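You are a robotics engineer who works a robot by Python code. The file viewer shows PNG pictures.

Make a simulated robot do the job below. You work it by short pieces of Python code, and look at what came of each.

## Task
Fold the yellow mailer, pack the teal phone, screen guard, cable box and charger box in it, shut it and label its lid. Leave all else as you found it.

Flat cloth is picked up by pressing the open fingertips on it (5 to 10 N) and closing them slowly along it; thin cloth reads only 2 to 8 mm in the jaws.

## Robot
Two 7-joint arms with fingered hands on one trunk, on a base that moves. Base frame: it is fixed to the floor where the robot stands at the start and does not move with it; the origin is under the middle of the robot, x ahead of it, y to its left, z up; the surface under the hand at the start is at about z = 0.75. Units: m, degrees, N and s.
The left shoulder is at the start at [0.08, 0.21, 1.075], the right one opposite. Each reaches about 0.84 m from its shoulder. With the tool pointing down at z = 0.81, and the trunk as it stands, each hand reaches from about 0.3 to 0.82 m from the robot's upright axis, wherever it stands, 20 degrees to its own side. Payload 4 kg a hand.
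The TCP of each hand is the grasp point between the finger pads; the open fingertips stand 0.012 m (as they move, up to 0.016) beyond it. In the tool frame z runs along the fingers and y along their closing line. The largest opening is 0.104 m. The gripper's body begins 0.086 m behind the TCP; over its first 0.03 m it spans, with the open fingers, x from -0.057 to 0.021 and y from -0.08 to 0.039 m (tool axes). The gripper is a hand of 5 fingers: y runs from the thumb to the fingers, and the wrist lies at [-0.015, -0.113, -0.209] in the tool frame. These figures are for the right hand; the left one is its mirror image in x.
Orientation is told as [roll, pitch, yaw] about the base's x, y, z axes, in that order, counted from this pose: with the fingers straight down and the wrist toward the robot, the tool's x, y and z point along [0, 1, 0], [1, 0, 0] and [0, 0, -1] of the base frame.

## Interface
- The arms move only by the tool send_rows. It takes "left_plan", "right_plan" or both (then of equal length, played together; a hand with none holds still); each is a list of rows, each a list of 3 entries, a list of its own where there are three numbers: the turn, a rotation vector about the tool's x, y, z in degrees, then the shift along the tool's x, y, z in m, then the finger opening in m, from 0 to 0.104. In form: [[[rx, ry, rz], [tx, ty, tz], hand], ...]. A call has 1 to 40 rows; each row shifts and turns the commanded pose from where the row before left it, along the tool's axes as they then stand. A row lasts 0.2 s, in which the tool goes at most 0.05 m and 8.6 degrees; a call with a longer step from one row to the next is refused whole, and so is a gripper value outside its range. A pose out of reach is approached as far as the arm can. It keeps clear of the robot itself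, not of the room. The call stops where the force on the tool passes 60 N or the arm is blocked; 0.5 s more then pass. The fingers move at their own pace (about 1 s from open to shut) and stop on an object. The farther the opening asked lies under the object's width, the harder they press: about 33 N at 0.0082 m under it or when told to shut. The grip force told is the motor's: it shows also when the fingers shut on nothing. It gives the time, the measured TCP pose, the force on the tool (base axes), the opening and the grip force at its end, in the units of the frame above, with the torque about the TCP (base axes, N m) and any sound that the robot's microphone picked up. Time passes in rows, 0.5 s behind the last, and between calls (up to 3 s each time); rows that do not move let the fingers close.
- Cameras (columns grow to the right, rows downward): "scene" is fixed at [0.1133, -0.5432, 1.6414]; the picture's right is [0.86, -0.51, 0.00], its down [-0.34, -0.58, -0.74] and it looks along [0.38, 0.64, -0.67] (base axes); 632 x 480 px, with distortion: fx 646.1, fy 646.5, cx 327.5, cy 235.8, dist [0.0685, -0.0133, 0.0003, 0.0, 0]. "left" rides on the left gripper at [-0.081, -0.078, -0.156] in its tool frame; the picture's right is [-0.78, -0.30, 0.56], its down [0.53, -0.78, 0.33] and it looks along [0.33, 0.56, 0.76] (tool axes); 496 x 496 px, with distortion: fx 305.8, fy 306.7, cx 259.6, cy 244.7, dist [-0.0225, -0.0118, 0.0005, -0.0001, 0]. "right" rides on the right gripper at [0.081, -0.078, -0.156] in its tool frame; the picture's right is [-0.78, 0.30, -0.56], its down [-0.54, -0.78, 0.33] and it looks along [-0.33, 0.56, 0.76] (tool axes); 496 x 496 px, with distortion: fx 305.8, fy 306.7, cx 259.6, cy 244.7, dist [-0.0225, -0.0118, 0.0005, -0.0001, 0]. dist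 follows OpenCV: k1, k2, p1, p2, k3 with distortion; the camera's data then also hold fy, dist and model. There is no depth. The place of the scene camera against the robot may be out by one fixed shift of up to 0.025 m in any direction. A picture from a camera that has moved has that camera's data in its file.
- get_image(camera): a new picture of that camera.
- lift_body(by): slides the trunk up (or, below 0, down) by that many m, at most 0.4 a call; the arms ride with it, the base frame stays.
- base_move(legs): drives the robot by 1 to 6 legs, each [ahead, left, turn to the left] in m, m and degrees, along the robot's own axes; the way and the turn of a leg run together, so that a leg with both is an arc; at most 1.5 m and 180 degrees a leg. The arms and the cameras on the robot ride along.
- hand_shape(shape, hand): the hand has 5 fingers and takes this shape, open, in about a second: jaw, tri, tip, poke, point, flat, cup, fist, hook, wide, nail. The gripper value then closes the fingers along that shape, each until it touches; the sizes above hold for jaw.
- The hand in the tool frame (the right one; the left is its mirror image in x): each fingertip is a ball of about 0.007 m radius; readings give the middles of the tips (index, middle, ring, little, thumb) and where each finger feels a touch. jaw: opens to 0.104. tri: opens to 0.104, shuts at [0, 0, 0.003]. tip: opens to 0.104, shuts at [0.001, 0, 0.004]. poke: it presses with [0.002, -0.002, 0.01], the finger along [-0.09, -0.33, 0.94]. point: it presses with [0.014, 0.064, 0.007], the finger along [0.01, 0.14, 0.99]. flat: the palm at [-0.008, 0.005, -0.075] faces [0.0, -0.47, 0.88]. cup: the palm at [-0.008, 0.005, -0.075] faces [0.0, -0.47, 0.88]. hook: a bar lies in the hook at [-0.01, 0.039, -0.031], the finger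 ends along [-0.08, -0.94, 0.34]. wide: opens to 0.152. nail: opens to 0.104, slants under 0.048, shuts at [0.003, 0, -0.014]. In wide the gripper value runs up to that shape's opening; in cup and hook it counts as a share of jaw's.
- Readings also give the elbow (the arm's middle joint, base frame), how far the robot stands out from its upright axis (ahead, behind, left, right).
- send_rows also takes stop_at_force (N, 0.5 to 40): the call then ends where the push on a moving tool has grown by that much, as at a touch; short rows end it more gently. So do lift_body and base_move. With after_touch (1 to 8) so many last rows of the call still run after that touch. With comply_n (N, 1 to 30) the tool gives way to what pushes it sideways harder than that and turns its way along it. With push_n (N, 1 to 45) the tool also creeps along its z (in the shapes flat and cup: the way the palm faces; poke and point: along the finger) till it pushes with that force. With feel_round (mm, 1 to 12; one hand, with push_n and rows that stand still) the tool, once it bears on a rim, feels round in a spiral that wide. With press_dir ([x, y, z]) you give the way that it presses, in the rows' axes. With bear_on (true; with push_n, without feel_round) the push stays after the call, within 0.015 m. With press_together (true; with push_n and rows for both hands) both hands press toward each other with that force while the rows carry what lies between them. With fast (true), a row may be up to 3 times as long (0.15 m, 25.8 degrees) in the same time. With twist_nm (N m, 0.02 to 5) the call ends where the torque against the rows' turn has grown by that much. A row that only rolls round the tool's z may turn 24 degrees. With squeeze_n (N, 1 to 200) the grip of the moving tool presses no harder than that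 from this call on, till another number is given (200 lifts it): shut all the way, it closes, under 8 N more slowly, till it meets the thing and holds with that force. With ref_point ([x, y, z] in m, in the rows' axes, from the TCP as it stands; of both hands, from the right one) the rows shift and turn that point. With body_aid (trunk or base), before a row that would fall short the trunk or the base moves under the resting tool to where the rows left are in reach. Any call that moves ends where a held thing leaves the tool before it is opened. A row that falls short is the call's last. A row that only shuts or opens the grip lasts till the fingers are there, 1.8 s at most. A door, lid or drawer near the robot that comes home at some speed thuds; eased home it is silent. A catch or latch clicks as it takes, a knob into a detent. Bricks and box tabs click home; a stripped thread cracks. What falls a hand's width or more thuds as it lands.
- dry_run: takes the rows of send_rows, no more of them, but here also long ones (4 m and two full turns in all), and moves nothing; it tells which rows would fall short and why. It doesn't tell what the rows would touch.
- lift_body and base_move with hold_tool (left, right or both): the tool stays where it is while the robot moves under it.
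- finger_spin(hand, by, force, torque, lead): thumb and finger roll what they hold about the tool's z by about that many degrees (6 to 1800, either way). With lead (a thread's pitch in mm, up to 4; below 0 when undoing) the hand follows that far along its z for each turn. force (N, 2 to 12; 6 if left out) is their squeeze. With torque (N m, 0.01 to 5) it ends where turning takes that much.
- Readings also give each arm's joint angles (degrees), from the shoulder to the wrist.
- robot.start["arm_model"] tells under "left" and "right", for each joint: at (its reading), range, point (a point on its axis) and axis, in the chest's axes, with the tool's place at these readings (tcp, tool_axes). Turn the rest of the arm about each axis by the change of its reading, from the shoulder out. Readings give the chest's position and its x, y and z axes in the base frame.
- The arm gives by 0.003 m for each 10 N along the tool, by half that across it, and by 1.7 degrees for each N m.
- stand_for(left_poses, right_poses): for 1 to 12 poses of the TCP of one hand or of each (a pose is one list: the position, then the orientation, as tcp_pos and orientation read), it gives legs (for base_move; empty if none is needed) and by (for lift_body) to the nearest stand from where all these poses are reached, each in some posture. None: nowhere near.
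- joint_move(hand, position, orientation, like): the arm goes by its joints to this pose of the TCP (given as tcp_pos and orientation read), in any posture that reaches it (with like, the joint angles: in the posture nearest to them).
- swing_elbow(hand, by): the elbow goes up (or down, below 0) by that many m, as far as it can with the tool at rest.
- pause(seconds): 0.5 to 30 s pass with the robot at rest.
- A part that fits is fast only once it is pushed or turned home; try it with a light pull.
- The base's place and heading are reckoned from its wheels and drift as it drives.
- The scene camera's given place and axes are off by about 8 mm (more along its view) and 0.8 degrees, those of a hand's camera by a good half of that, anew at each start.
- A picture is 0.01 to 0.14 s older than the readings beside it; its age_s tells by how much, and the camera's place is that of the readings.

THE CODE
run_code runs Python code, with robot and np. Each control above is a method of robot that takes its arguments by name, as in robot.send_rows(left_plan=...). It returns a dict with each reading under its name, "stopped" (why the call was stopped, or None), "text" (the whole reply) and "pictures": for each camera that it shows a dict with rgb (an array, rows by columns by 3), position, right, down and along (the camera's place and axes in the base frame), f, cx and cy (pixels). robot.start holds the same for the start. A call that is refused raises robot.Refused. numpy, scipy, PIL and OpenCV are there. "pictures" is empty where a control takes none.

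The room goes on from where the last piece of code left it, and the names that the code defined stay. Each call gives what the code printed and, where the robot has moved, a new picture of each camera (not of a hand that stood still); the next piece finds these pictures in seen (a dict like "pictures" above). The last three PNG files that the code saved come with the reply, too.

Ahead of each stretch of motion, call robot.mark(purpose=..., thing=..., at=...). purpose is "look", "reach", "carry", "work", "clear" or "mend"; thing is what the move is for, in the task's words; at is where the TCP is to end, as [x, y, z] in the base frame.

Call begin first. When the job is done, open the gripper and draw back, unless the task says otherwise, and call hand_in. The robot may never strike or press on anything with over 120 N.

Request:
begin()

```text
The code runs in /workdir/runs/start0.
time: 0.0
left_tcp_pos: [0.5058, 0.2774, 0.9329]
left_orientation: [0.0, 0.1, 0.0]
left_ft_force: [-0.2, 0.4, 0.1]
left_moment: [0.03, -0.01, 0.01]
left_grip_width: 0.1038
left_finger_force: 0.0
left_shape: jaw
left_fingertips: [[-0.0061, 0.0575, 0.0025], [0.0112, 0.0586, 0.0037], [0.0281, 0.0602, 0.0006], [0.0437, 0.0571, -0.0189], [-0.0002, -0.0589, 0.002]]
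left_joint angles: [30.6, 51.0, -19.2, 106.4, 25.3, -115.1, 5.9]
left_elbow: [0.2671, 0.3314, 0.8742]
right_tcp_pos: [0.4774, -0.1207, 0.8932]
right_orientation: [-0.1, 0.1, -0.1]
right_ft_force: [0.0, 0.5, 0.7]
right_moment: [-0.05, -0.01, 0.01]
right_grip_width: 0.1037
right_finger_force: 0.1
right_shape: jaw
right_fingertips: [[0.0058, 0.0581, 0.0031], [-0.0108, 0.0589, 0.0035], [-0.0286, 0.0593, -0.0004], [-0.0431, 0.0576, -0.0185], [-0.0001, -0.059, 0.0026]]
right_joint angles: [-21.3, 38.6, 8.0, 114.2, -14.4, -115.1, 2.9]
right_elbow: [0.2436, -0.1447, 0.8276]
trunk travel left (down, up): [-0.45, 0.39]
robot x, y, heading: [0.0071, 0.0022, 0.2]
stands out: [0.581, 0.27, 0.39, 0.293]
chest position: [0.0026, 0.0006, 1.0748]
chest axes: [[1.0, 0.0, -0.0026], [0.0, 1.0, -0.0007], [0.0026, 0.0007, 1.0]]
at 0 s; pictures: scene, right, left
```

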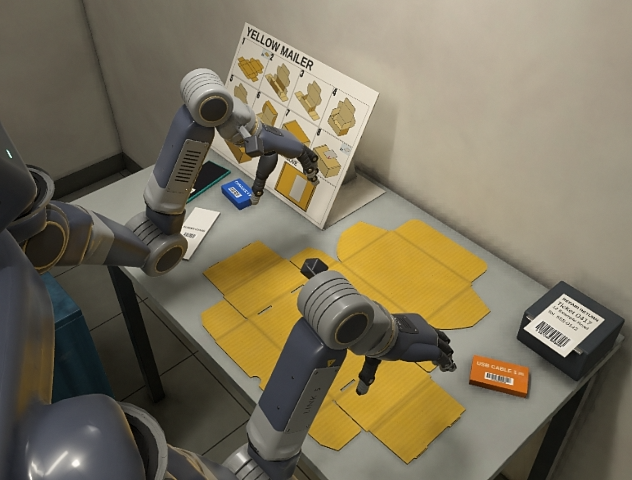

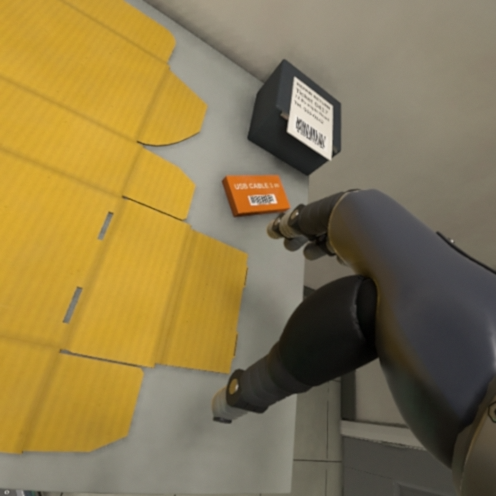

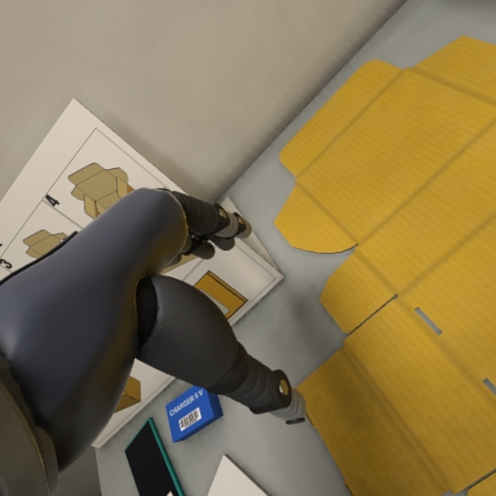

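```python
import numpy as np, cv2, os
from PIL import Image
print(os.getcwd())
print(robot.start.keys())
P=robot.start['pictures']
for k,v in P.items():
    print(k,{kk:(vv if kk!='rgb' else vv.shape) for kk,vv in v.items()})
print(robot.start['arm_model'])
def up(img,name,box=None,s=2):
    if box: img=img[box[1]:box[3],box[0]:box[2]]
    im=cv2.resize(img,None,fx=s,fy=s,interpolation=cv2.INTER_CUBIC)
    Image.fromarray(im).save(name)
up(P['scene']['rgb'],'s.png',s=2.5)
up(P['scene']['rgb'],'card.png',(200,10,400,240),s=5)
```

```text
/workdir/runs/start0
dict_keys(['stopped', 'text', 'time', 'left_tcp_pos', 'left_orientation', 'left_ft_force', 'left_moment', 'left_grip_width', 'left_finger_force', 'left_shape', 'left_fingertips', 'left_joint angles', 'left_elbow', 'right_tcp_pos', 'right_orientation', 'right_ft_force', 'right_moment', 'right_grip_width', 'right_finger_force', 'right_shape', 'right_fingertips', 'right_joint angles', 'right_elbow', 'trunk travel left (down, up)', 'robot x, y, heading', 'stands out', 'chest position', 'chest axes', 'pictures', 'arm_model'])
scene {'position': array([ 0.1133, -0.5432,  1.6414]), 'right': array([ 0.8626, -0.5058,  0.    ]), 'down': array([-0.339 , -0.578 , -0.7423]), 'along': array([ 0.3755,  0.6403, -0.6701]), 'f': 646.1, 'cx': 327.5, 'cy': 235.8, 'fy': 646.5, 'dist': array([ 0.0685, -0.0133,  0.0003,  0.    ,  0.    ]), 'model': 'radial', 'age_s': 0.042, 'rgb': (480, 632, 3)}
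right {'position': array([ 0.4006, -0.04  ,  1.0482]), 'right': array([ 0.295 , -0.7759,  0.5577]), 'down': array([-0.779 , -0.5334, -0.3298]), 'along': array([ 0.5534, -0.3371, -0.7616]), 'f': 305.8, 'cx': 259.6, 'cy': 244.7, 'fy': 306.7, 'dist': array([-0.0225, -0.0118,  0.0005, -0.0001,  0.    ]), 'model': 'radial', 'age_s': 0.041, 'rgb': (496, 496, 3)}
left {'position': array([0.4279, 0.1979, 1.0888]), 'right': array([-0.2962, -0.7759, -0.557 ]), 'down': array([-0.7768,  0.5351, -0.3322]), 'along': array([ 0.5557,  0.3342, -0.7612]), 'f': 305.8, 'cx': 259.6, 'cy': 244.7, 'fy': 306.7, 'dist': array([-0.0225, -0.0118,  0.0005, -0.0001,  0.    ]), 'model': 'radial', 'age_s': 0.042, 'rgb': (496, 496, 3)}
{'left': {'at': [30.63, 51.03, -19.23, 106.4, 25.3, -115.13, 5.94], 'range': [[-107.0, 107.0], [-66.0, 124.0], [-147.0, 147.0], [2.0, 147.0], [-164.0, 164.0], [-115.0, 115.0], [-172.0, 172.0]], 'point': [[0.077, 0.2092, 0.0704], [0.0772, 0.2093, 0.0004], [0.1376, 0.245, -0.056], [0.2649, 0.3279, -0.2023], [0.2923, 0.3111, -0.1097], [0.3862, 0.2919, 0.0704], [0.4285, 0.292, 0.0147]], 'axis': [[-0.0026, -0.0007, 1.0], [0.5095, -0.8604, 0.0007], [-0.6706, -0.3966, 0.6269], [0.3035, -0.9178, -0.256], [-0.46, 0.0941, -0.8829], [-0.0822, -0.9946, -0.0632], [-0.6051, -0.0006, 0.7962]], 'slides': [False, False, False, False, False, False, False], 'tcp': [0.5005, 0.2771, -0.1384], 'tool_axes': [[-0.0001, 1.0, 0.0007], [1.0, 0.0001, 0.0041], [0.0041, 0.0007, -1.0]]}, 'right': {'at': [-21.33, 38.65, 7.98, 114.15, -14.44, -115.11, 2.94], 'range': [[-107.0, 107.0], [-66.0, 124.0], [-147.0, 147.0], [2.0, 147.0], [-164.0, 164.0], [-115.0, 115.0], [-172.0, 172.0]], 'point': [[0.077, -0.2108, 0.0702], [0.0772, -0.2107, 0.0002], [0.1298, -0.1903, -0.07], [0.237, -0.1455, -0.2461], [0.2645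, -0.1465, -0.1519], [0.3589, -0.1373, 0.0286], [0.4013, -0.1373, -0.0271]], 'axis': [[0.0026, 0.0007, -1.0], [0.3637, -0.9315, 0.0003], [0.5838, 0.2277, -0.7793], [0.2594, -0.9619, -0.0867], [0.4631, 0.0451, 0.8851], [0.0398, -0.9988, 0.0301], [0.6052, 0.0001, -0.7961]], 'slides': [False, False, False, False, False, False, False], 'tcp': [0.4733, -0.1222, -0.1801], 'tool_axes': [[0.001, 1.0, 0.0009], [1.0, -0.001, 0.0042], [0.0042, 0.0009, -1.0]]}}
at 0 s; pictures: s.png, card.png
```

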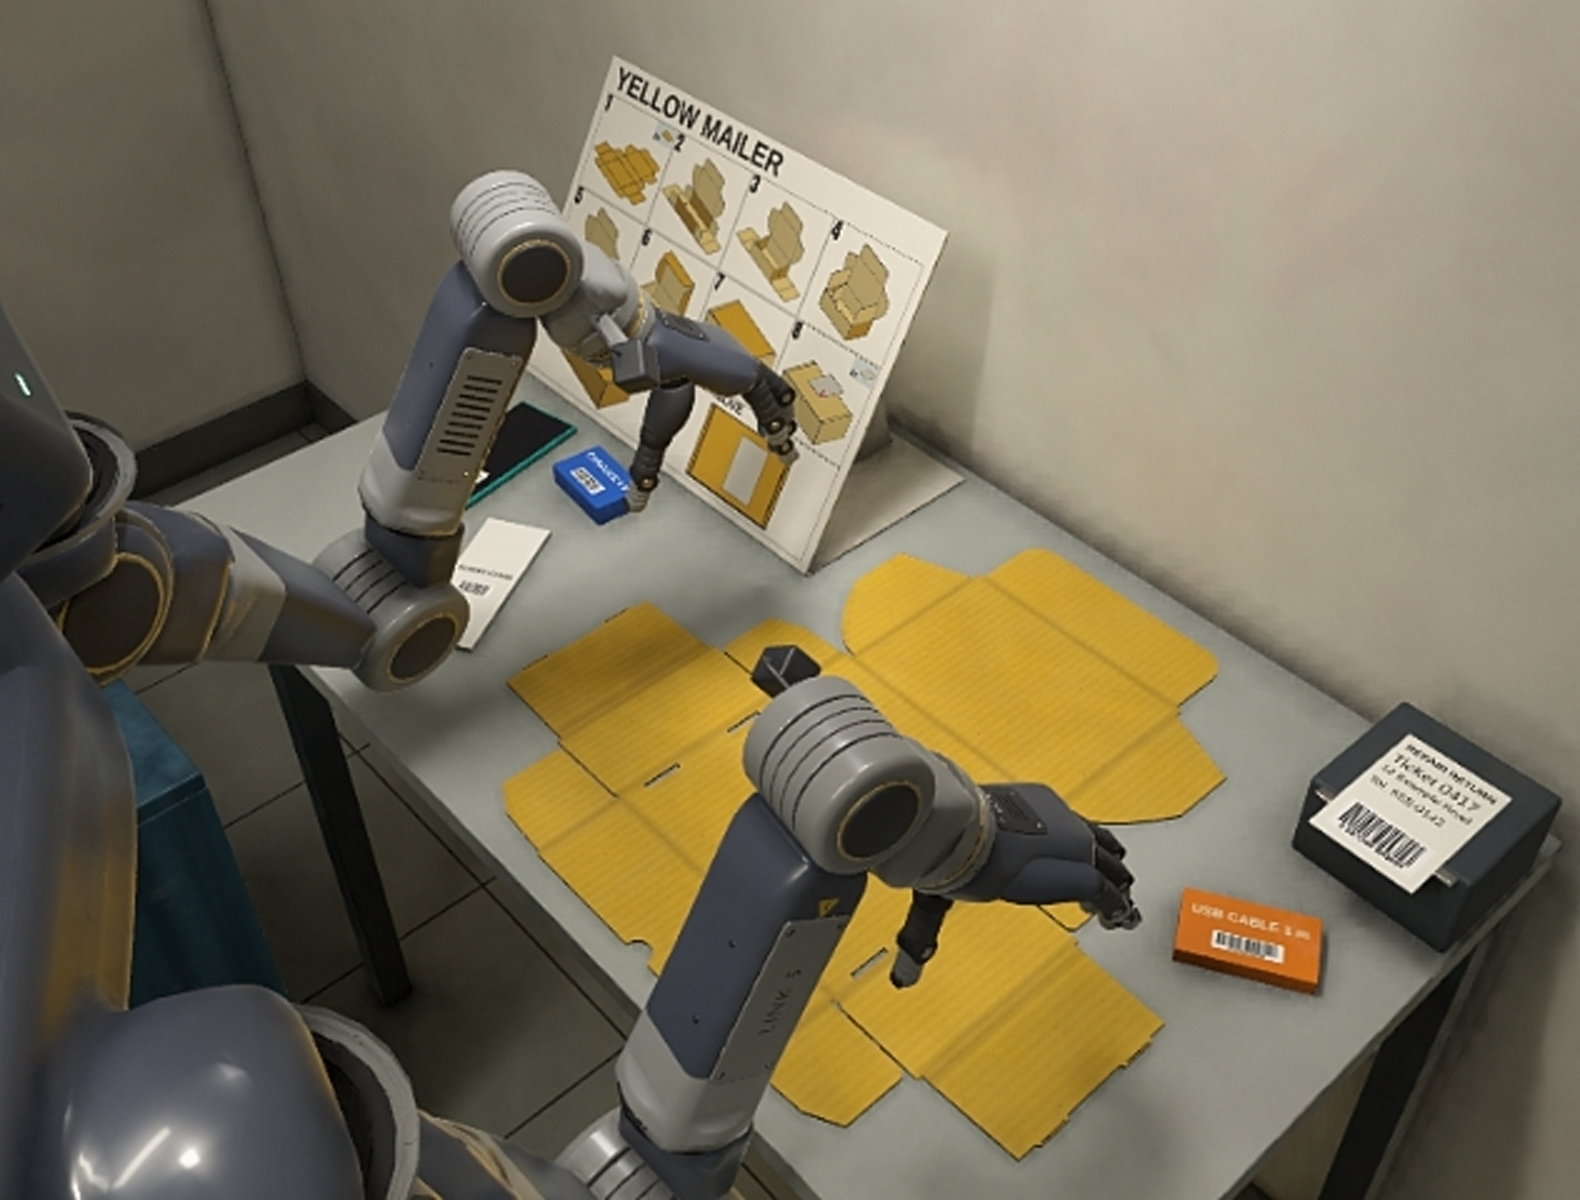

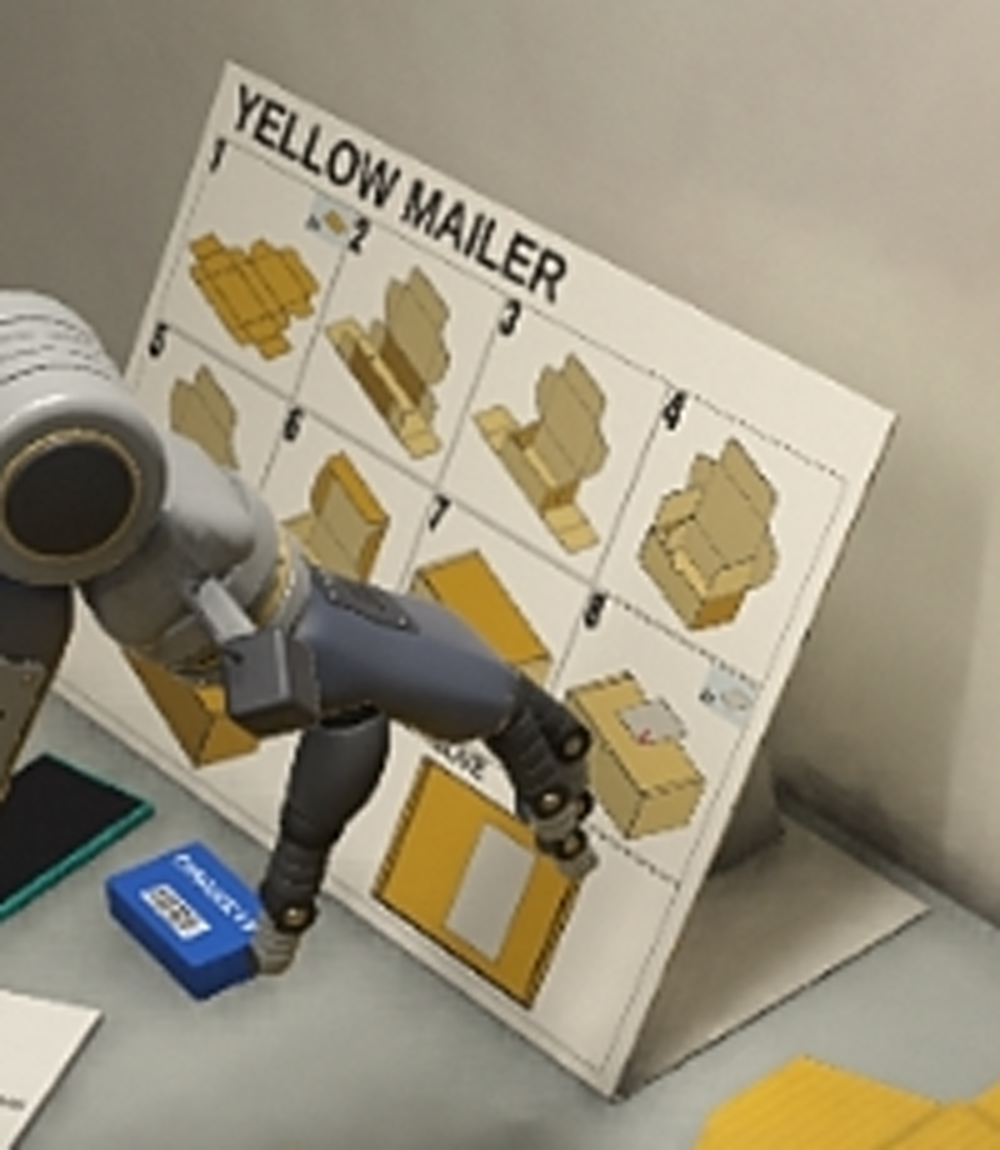

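```python
from scipy.spatial.transform import Rotation as Rot
def camK(c): return np.array([[c['f'],0,c['cx']],[0,c['fy'],c['cy']],[0,0,1.]])
def camR(c):
    R=np.array([c['right'],c['down'],c['along']],float)
    u,s,vt=np.linalg.svd(R); return u@vt
def proj(c,pts):
    pts=np.asarray(pts,float).reshape(-1,3)
    q=(pts-c['position'])@camR(c).T
    x=q[:,0]/q[:,2]; y=q[:,1]/q[:,2]
    k1,k2,p1,p2,k3=c['dist']; r2=x*x+y*y
    r2c=np.minimum(r2,2.5)
    f=1+k1*r2c+k2*r2c**2+k3*r2c**3
    xd=x*f+2*p1*x*y+p2*(r2+2*x*x); yd=y*f+p1*(r2+2*y*y)+2*p2*x*y
    uv=np.stack([c['f']*xd+c['cx'],c['fy']*yd+c['cy']],1)
    uv[q[:,2]<=0.01]=-1e4
    return uv
def ray(c,uv):
    p=cv2.undistortPoints(np.array(uv,float).reshape(-1,1,2),camK(c),np.array(c['dist'],float)).reshape(-1,2)
    d=np.c_[p,np.ones(len(p))]@camR(c)
    return d/np.linalg.norm(d,axis=1)[:,None]
def unp(c,uv,z=0.75):
    d=ray(c,uv); t=(z-c['position'][2])/d[:,2]
    return c['position']+d*t[:,None]
def tri(obs):
    A=np.zeros((3,3));b=np.zeros(3)
    for c,uv in obs:
        d=ray(c,uv)[0]; M=np.eye(3)-np.outer(d,d); A+=M;b+=M@c['position']
    p=np.linalg.solve(A,b)
    return p,[np.round(proj(c,p)[0]-uv,1) for c,uv in obs]
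def top(c,z=0.75,xr=(0.2,0.95),yr=(-0.5,0.7),res=0.001,grid=True,step=0.05):
    xs=np.arange(xr[1],xr[0],-res); ys=np.arange(yr[1],yr[0],-res)
    X,Y=np.meshgrid(xs,ys,indexing='ij')
    uv=proj(c,np.stack([X.ravel(),Y.ravel(),np.full(X.size,z)],1)).astype(np.float32)
    im=cv2.remap(c['rgb'],uv[:,0].reshape(X.shape),uv[:,1].reshape(X.shape),cv2.INTER_CUBIC)
    im=np.ascontiguousarray(im)
    if grid:
        ov=im.copy()
        for x in np.arange(np.ceil(xr[0]/step)*step,xr[1],step):
            r=int(round((xr[1]-x)/res)); cv2.line(ov,(0,r),(im.shape[1],r),(0,255,255),1); cv2.putText(im,'%.2f'%x,(2,r-2),0,0.4,(255,0,0),1);cv2.putText(ov,'%.2f'%x,(2,r-2),0,0.4,(255,0,0),1)
        for y in np.arange(np.ceil(yr[0]/step)*step,yr[1],step):
            r=int(round((yr[1]-y)/res)); cv2.line(ov,(r,0),(r,im.shape[0]),(0,255,255),1); cv2.putText(im,'%.2f'%y,(r+2,12),0,0.4,(255,0,0),1);cv2.putText(ov,'%.2f'%y,(r+2,12),0,0.4,(255,0,0),1)
        im=cv2.addWeighted(im,0.75,ov,0.25,0)
    return im
def save(im,n): Image.fromarray(im).save(n)
P0=P
save(top(P['scene'],res=0.0008),'t_s.png');save(top(P['right'],res=0.0008),'t_r.png');save(top(P['left'],res=0.0008),'t_l.png')
```

```text
at 0 s; pictures: t_s.png, t_r.png, t_l.png
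```

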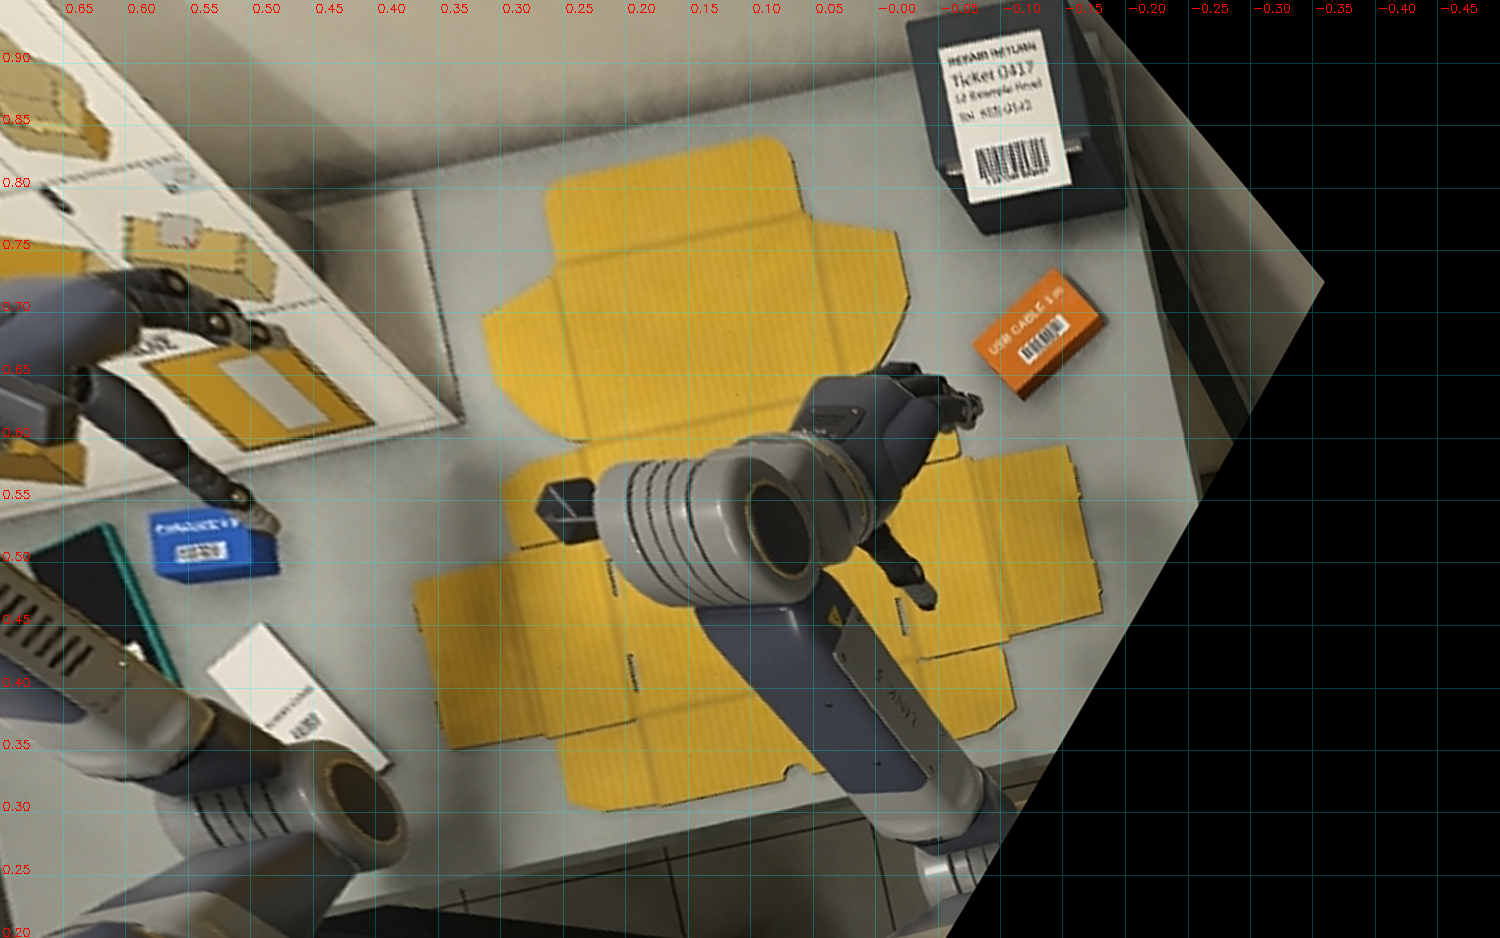

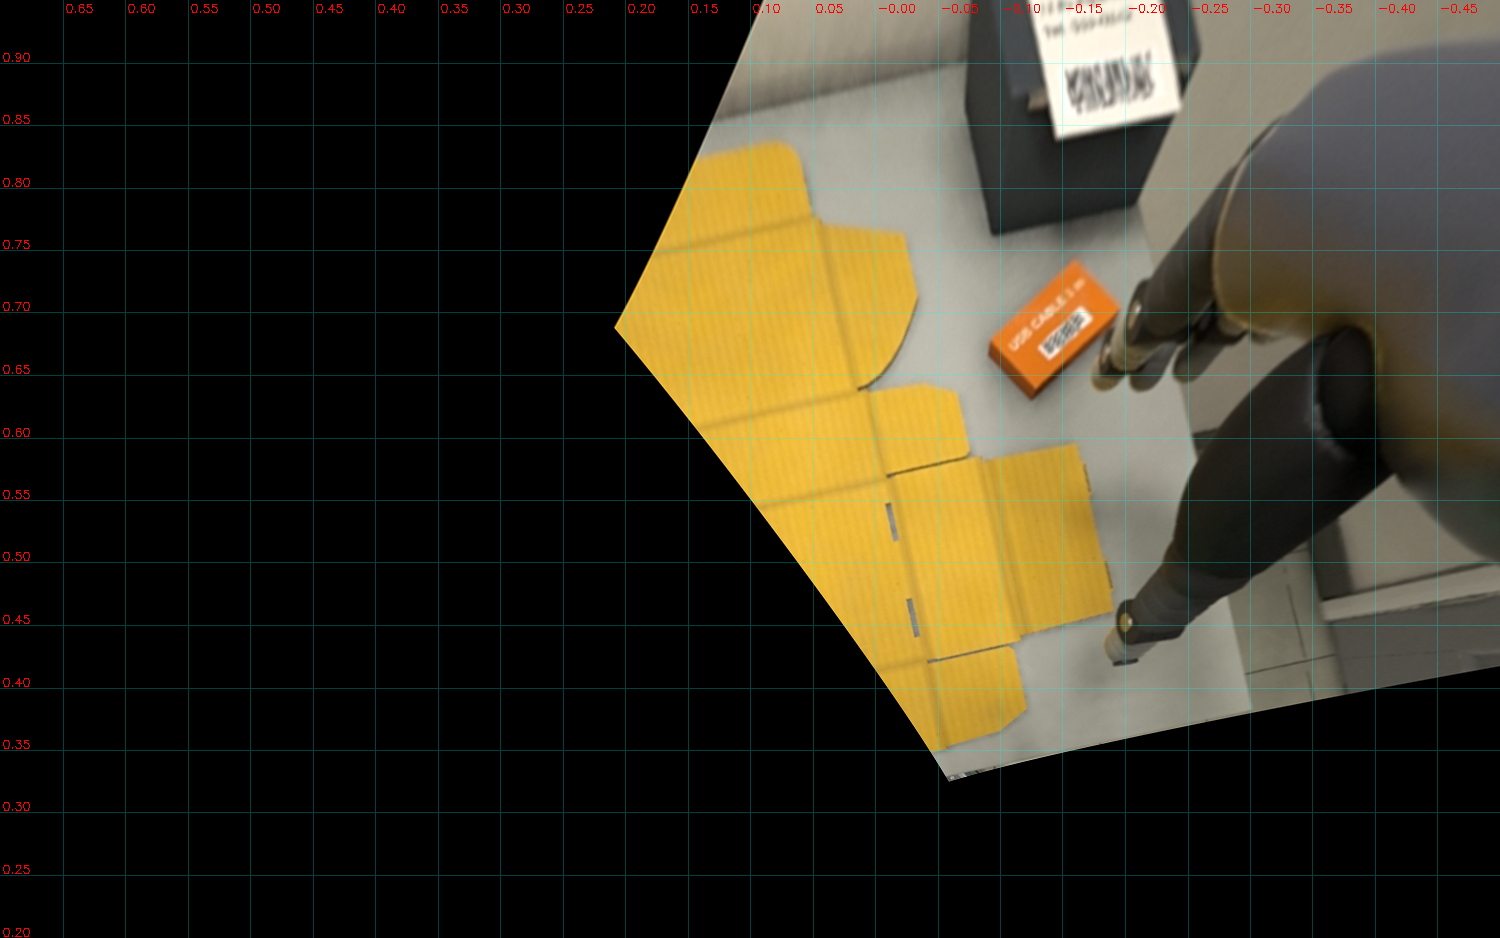

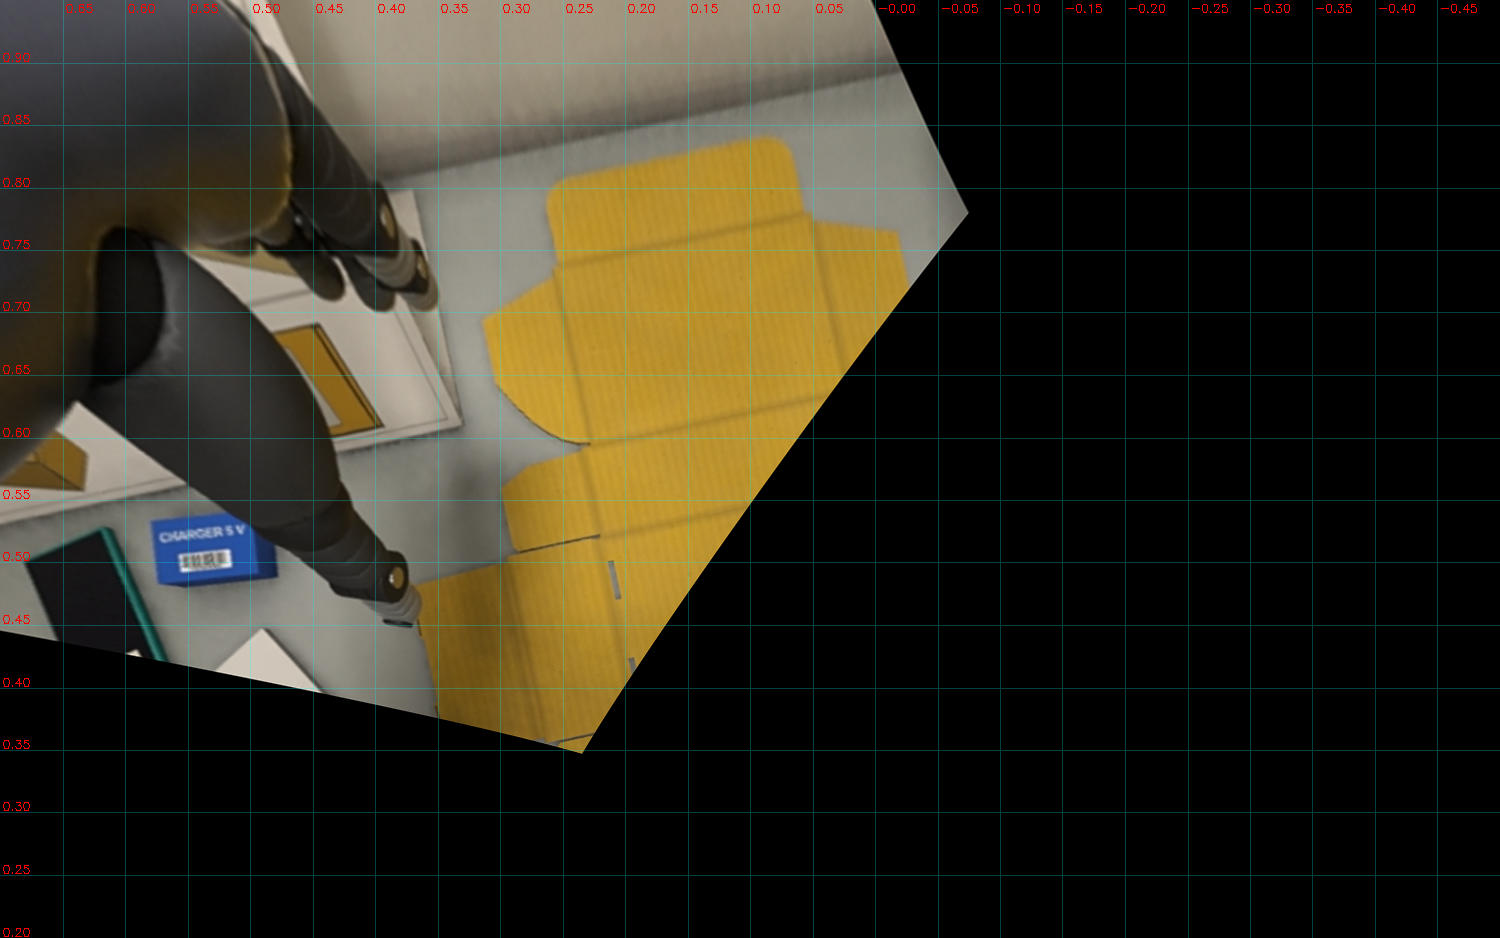

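```python
def frameR(deg):
    a=np.radians(deg); return np.array([[np.cos(a),-np.sin(a),0],[np.sin(a),np.cos(a),0],[0,0,1]])
def topB(c,O,ang,z=0.753,ur=(-0.2,0.42),vr=(-0.33,0.33),res=0.0005,step=0.02,grid=True):
    us=np.arange(ur[1],ur[0],-res); vs=np.arange(vr[1],vr[0],-res)
    U,V=np.meshgrid(us,vs,indexing='ij')
    pts=np.stack([U.ravel(),V.ravel(),np.zeros(U.size)],1)@frameR(ang).T+np.array([O[0],O[1],z])
    uv=proj(c,pts).astype(np.float32)
    im=np.ascontiguousarray(cv2.remap(c['rgb'],uv[:,0].reshape(U.shape),uv[:,1].reshape(U.shape),cv2.INTER_CUBIC))
    if grid:
        ov=im.copy()
        for x in np.arange(np.ceil(ur[0]/step)*step,ur[1],step):
            r=int(round((ur[1]-x)/res)); cv2.line(ov,(0,r),(im.shape[1],r),(0,255,255),1)
            for I in (im,ov): cv2.putText(I,'%d'%round(x*1000),(2,r-2),0,0.4,(255,0,0),1)
        for y in np.arange(np.ceil(vr[0]/step)*step,vr[1],step):
            r=int(round((vr[1]-y)/res)); cv2.line(ov,(r,0),(r,im.shape[0]),(0,255,255),1)
            for I in (im,ov): cv2.putText(I,'%d'%round(y*1000),(r+2,12),0,0.35,(255,0,0),1)
        im=cv2.addWeighted(im,0.82,ov,0.18,0)
    return im
O=np.array([0.473,0.091]); ANG=11.7
save(topB(P['scene'],O,ANG),'t_s.png');save(topB(P['right'],O,ANG),'t_r.png');save(topB(P['left'],O,ANG),'t_l.png')
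```

```text
at 0 s; pictures: t_s.png, t_r.png, t_l.png
```

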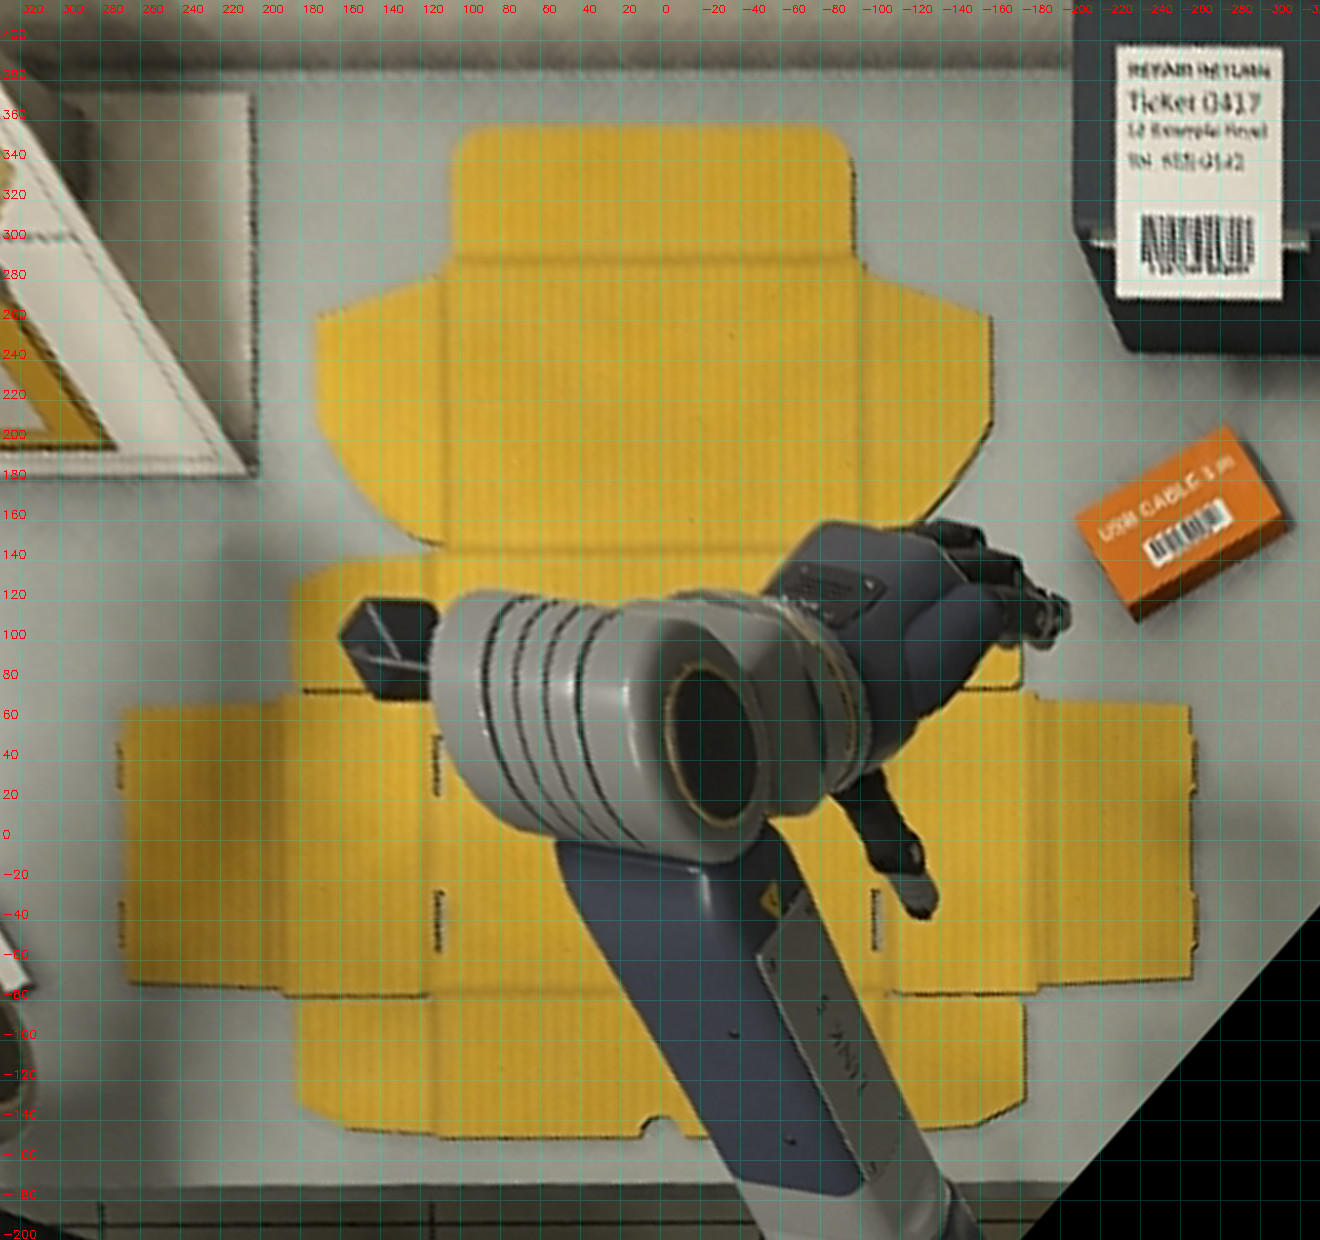

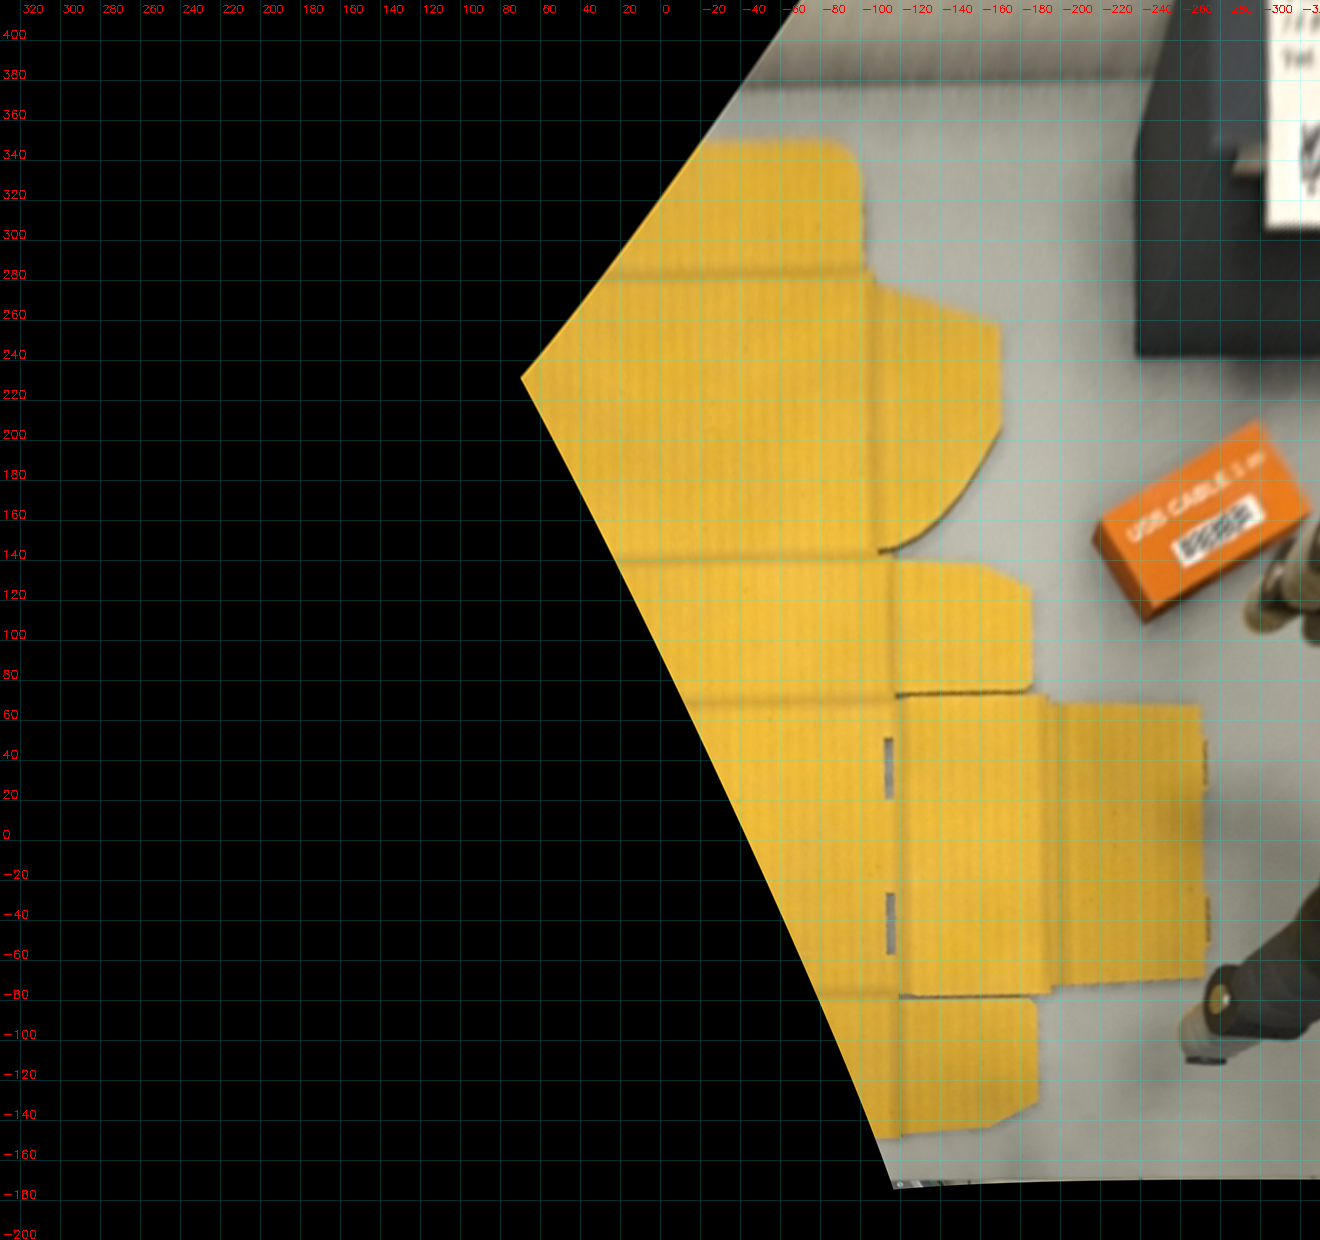

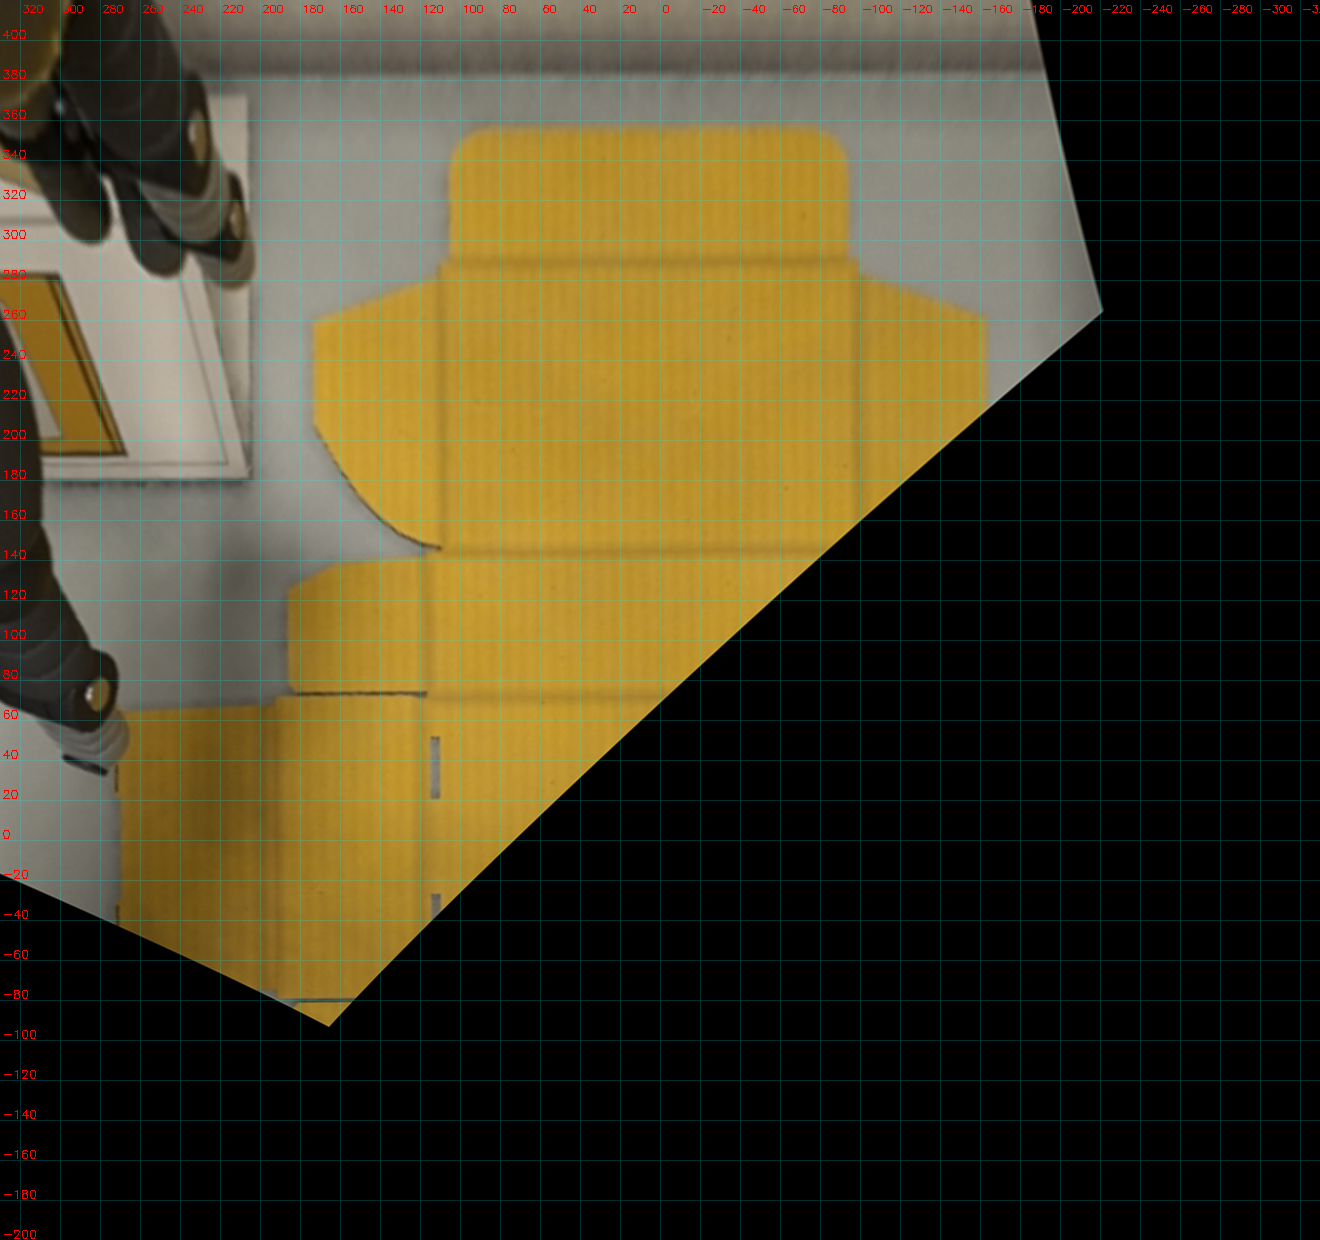

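```python
O=np.array([0.473,0.091])+frameR(11.7)[:2,:2]@np.array([-0.002,0.002]); ANG=11.7
RB=frameR(ANG)
def B(u,v,z): return np.array([O[0],O[1],0])+RB@np.array([u,v,z])
def toB(p): return (np.asarray(p)-np.array([O[0],O[1],0]))@RB
c=P0['scene']
br=unp(c,[[323,229]],0.752)[0]; print(toB(br))
# top right: same v as bottom right
d=ray(c,[[379,93]])[0]; db=d@RB; cb=toB(c['position']); t=(toB(br)[1]-cb[1])/db[1]; tr=c['position']+d*t; print(toB(tr))
d=ray(c,[[245.5,22.5]])[0]; t=(tr[2]-c['position'][2])/d[2]; tl=c['position']+d*t; print(toB(tl))
def planeview(c,o,ex,ey,W,H):
    a,b=np.meshgrid(np.linspace(0,1,W),np.linspace(0,1,H))
    pts=o+a.reshape(-1,1)*ex+b.reshape(-1,1)*ey
    uv=proj(c,pts).astype(np.float32)
    return cv2.remap(c['rgb'],uv[:,0].reshape(H,W),uv[:,1].reshape(H,W),cv2.INTER_LANCZOS4)
CARD=(tl,tr-tl,br-tr)
W=1400;H=int(W*np.linalg.norm(br-tr)/np.linalg.norm(tr-tl))
save(planeview(c,*CARD,W,H),'card.png')
up(P0['right']['rgb'],'r.png',s=3);up(P0['left']['rgb'],'l.png',s=3)
```

```text
[0.18872219 0.20299498 0.752     ]
[0.33409216 0.20299498 1.01284935]
[0.33222176 0.62435364 1.01284935]
at 0 s; pictures: card.png, r.png, l.png
```

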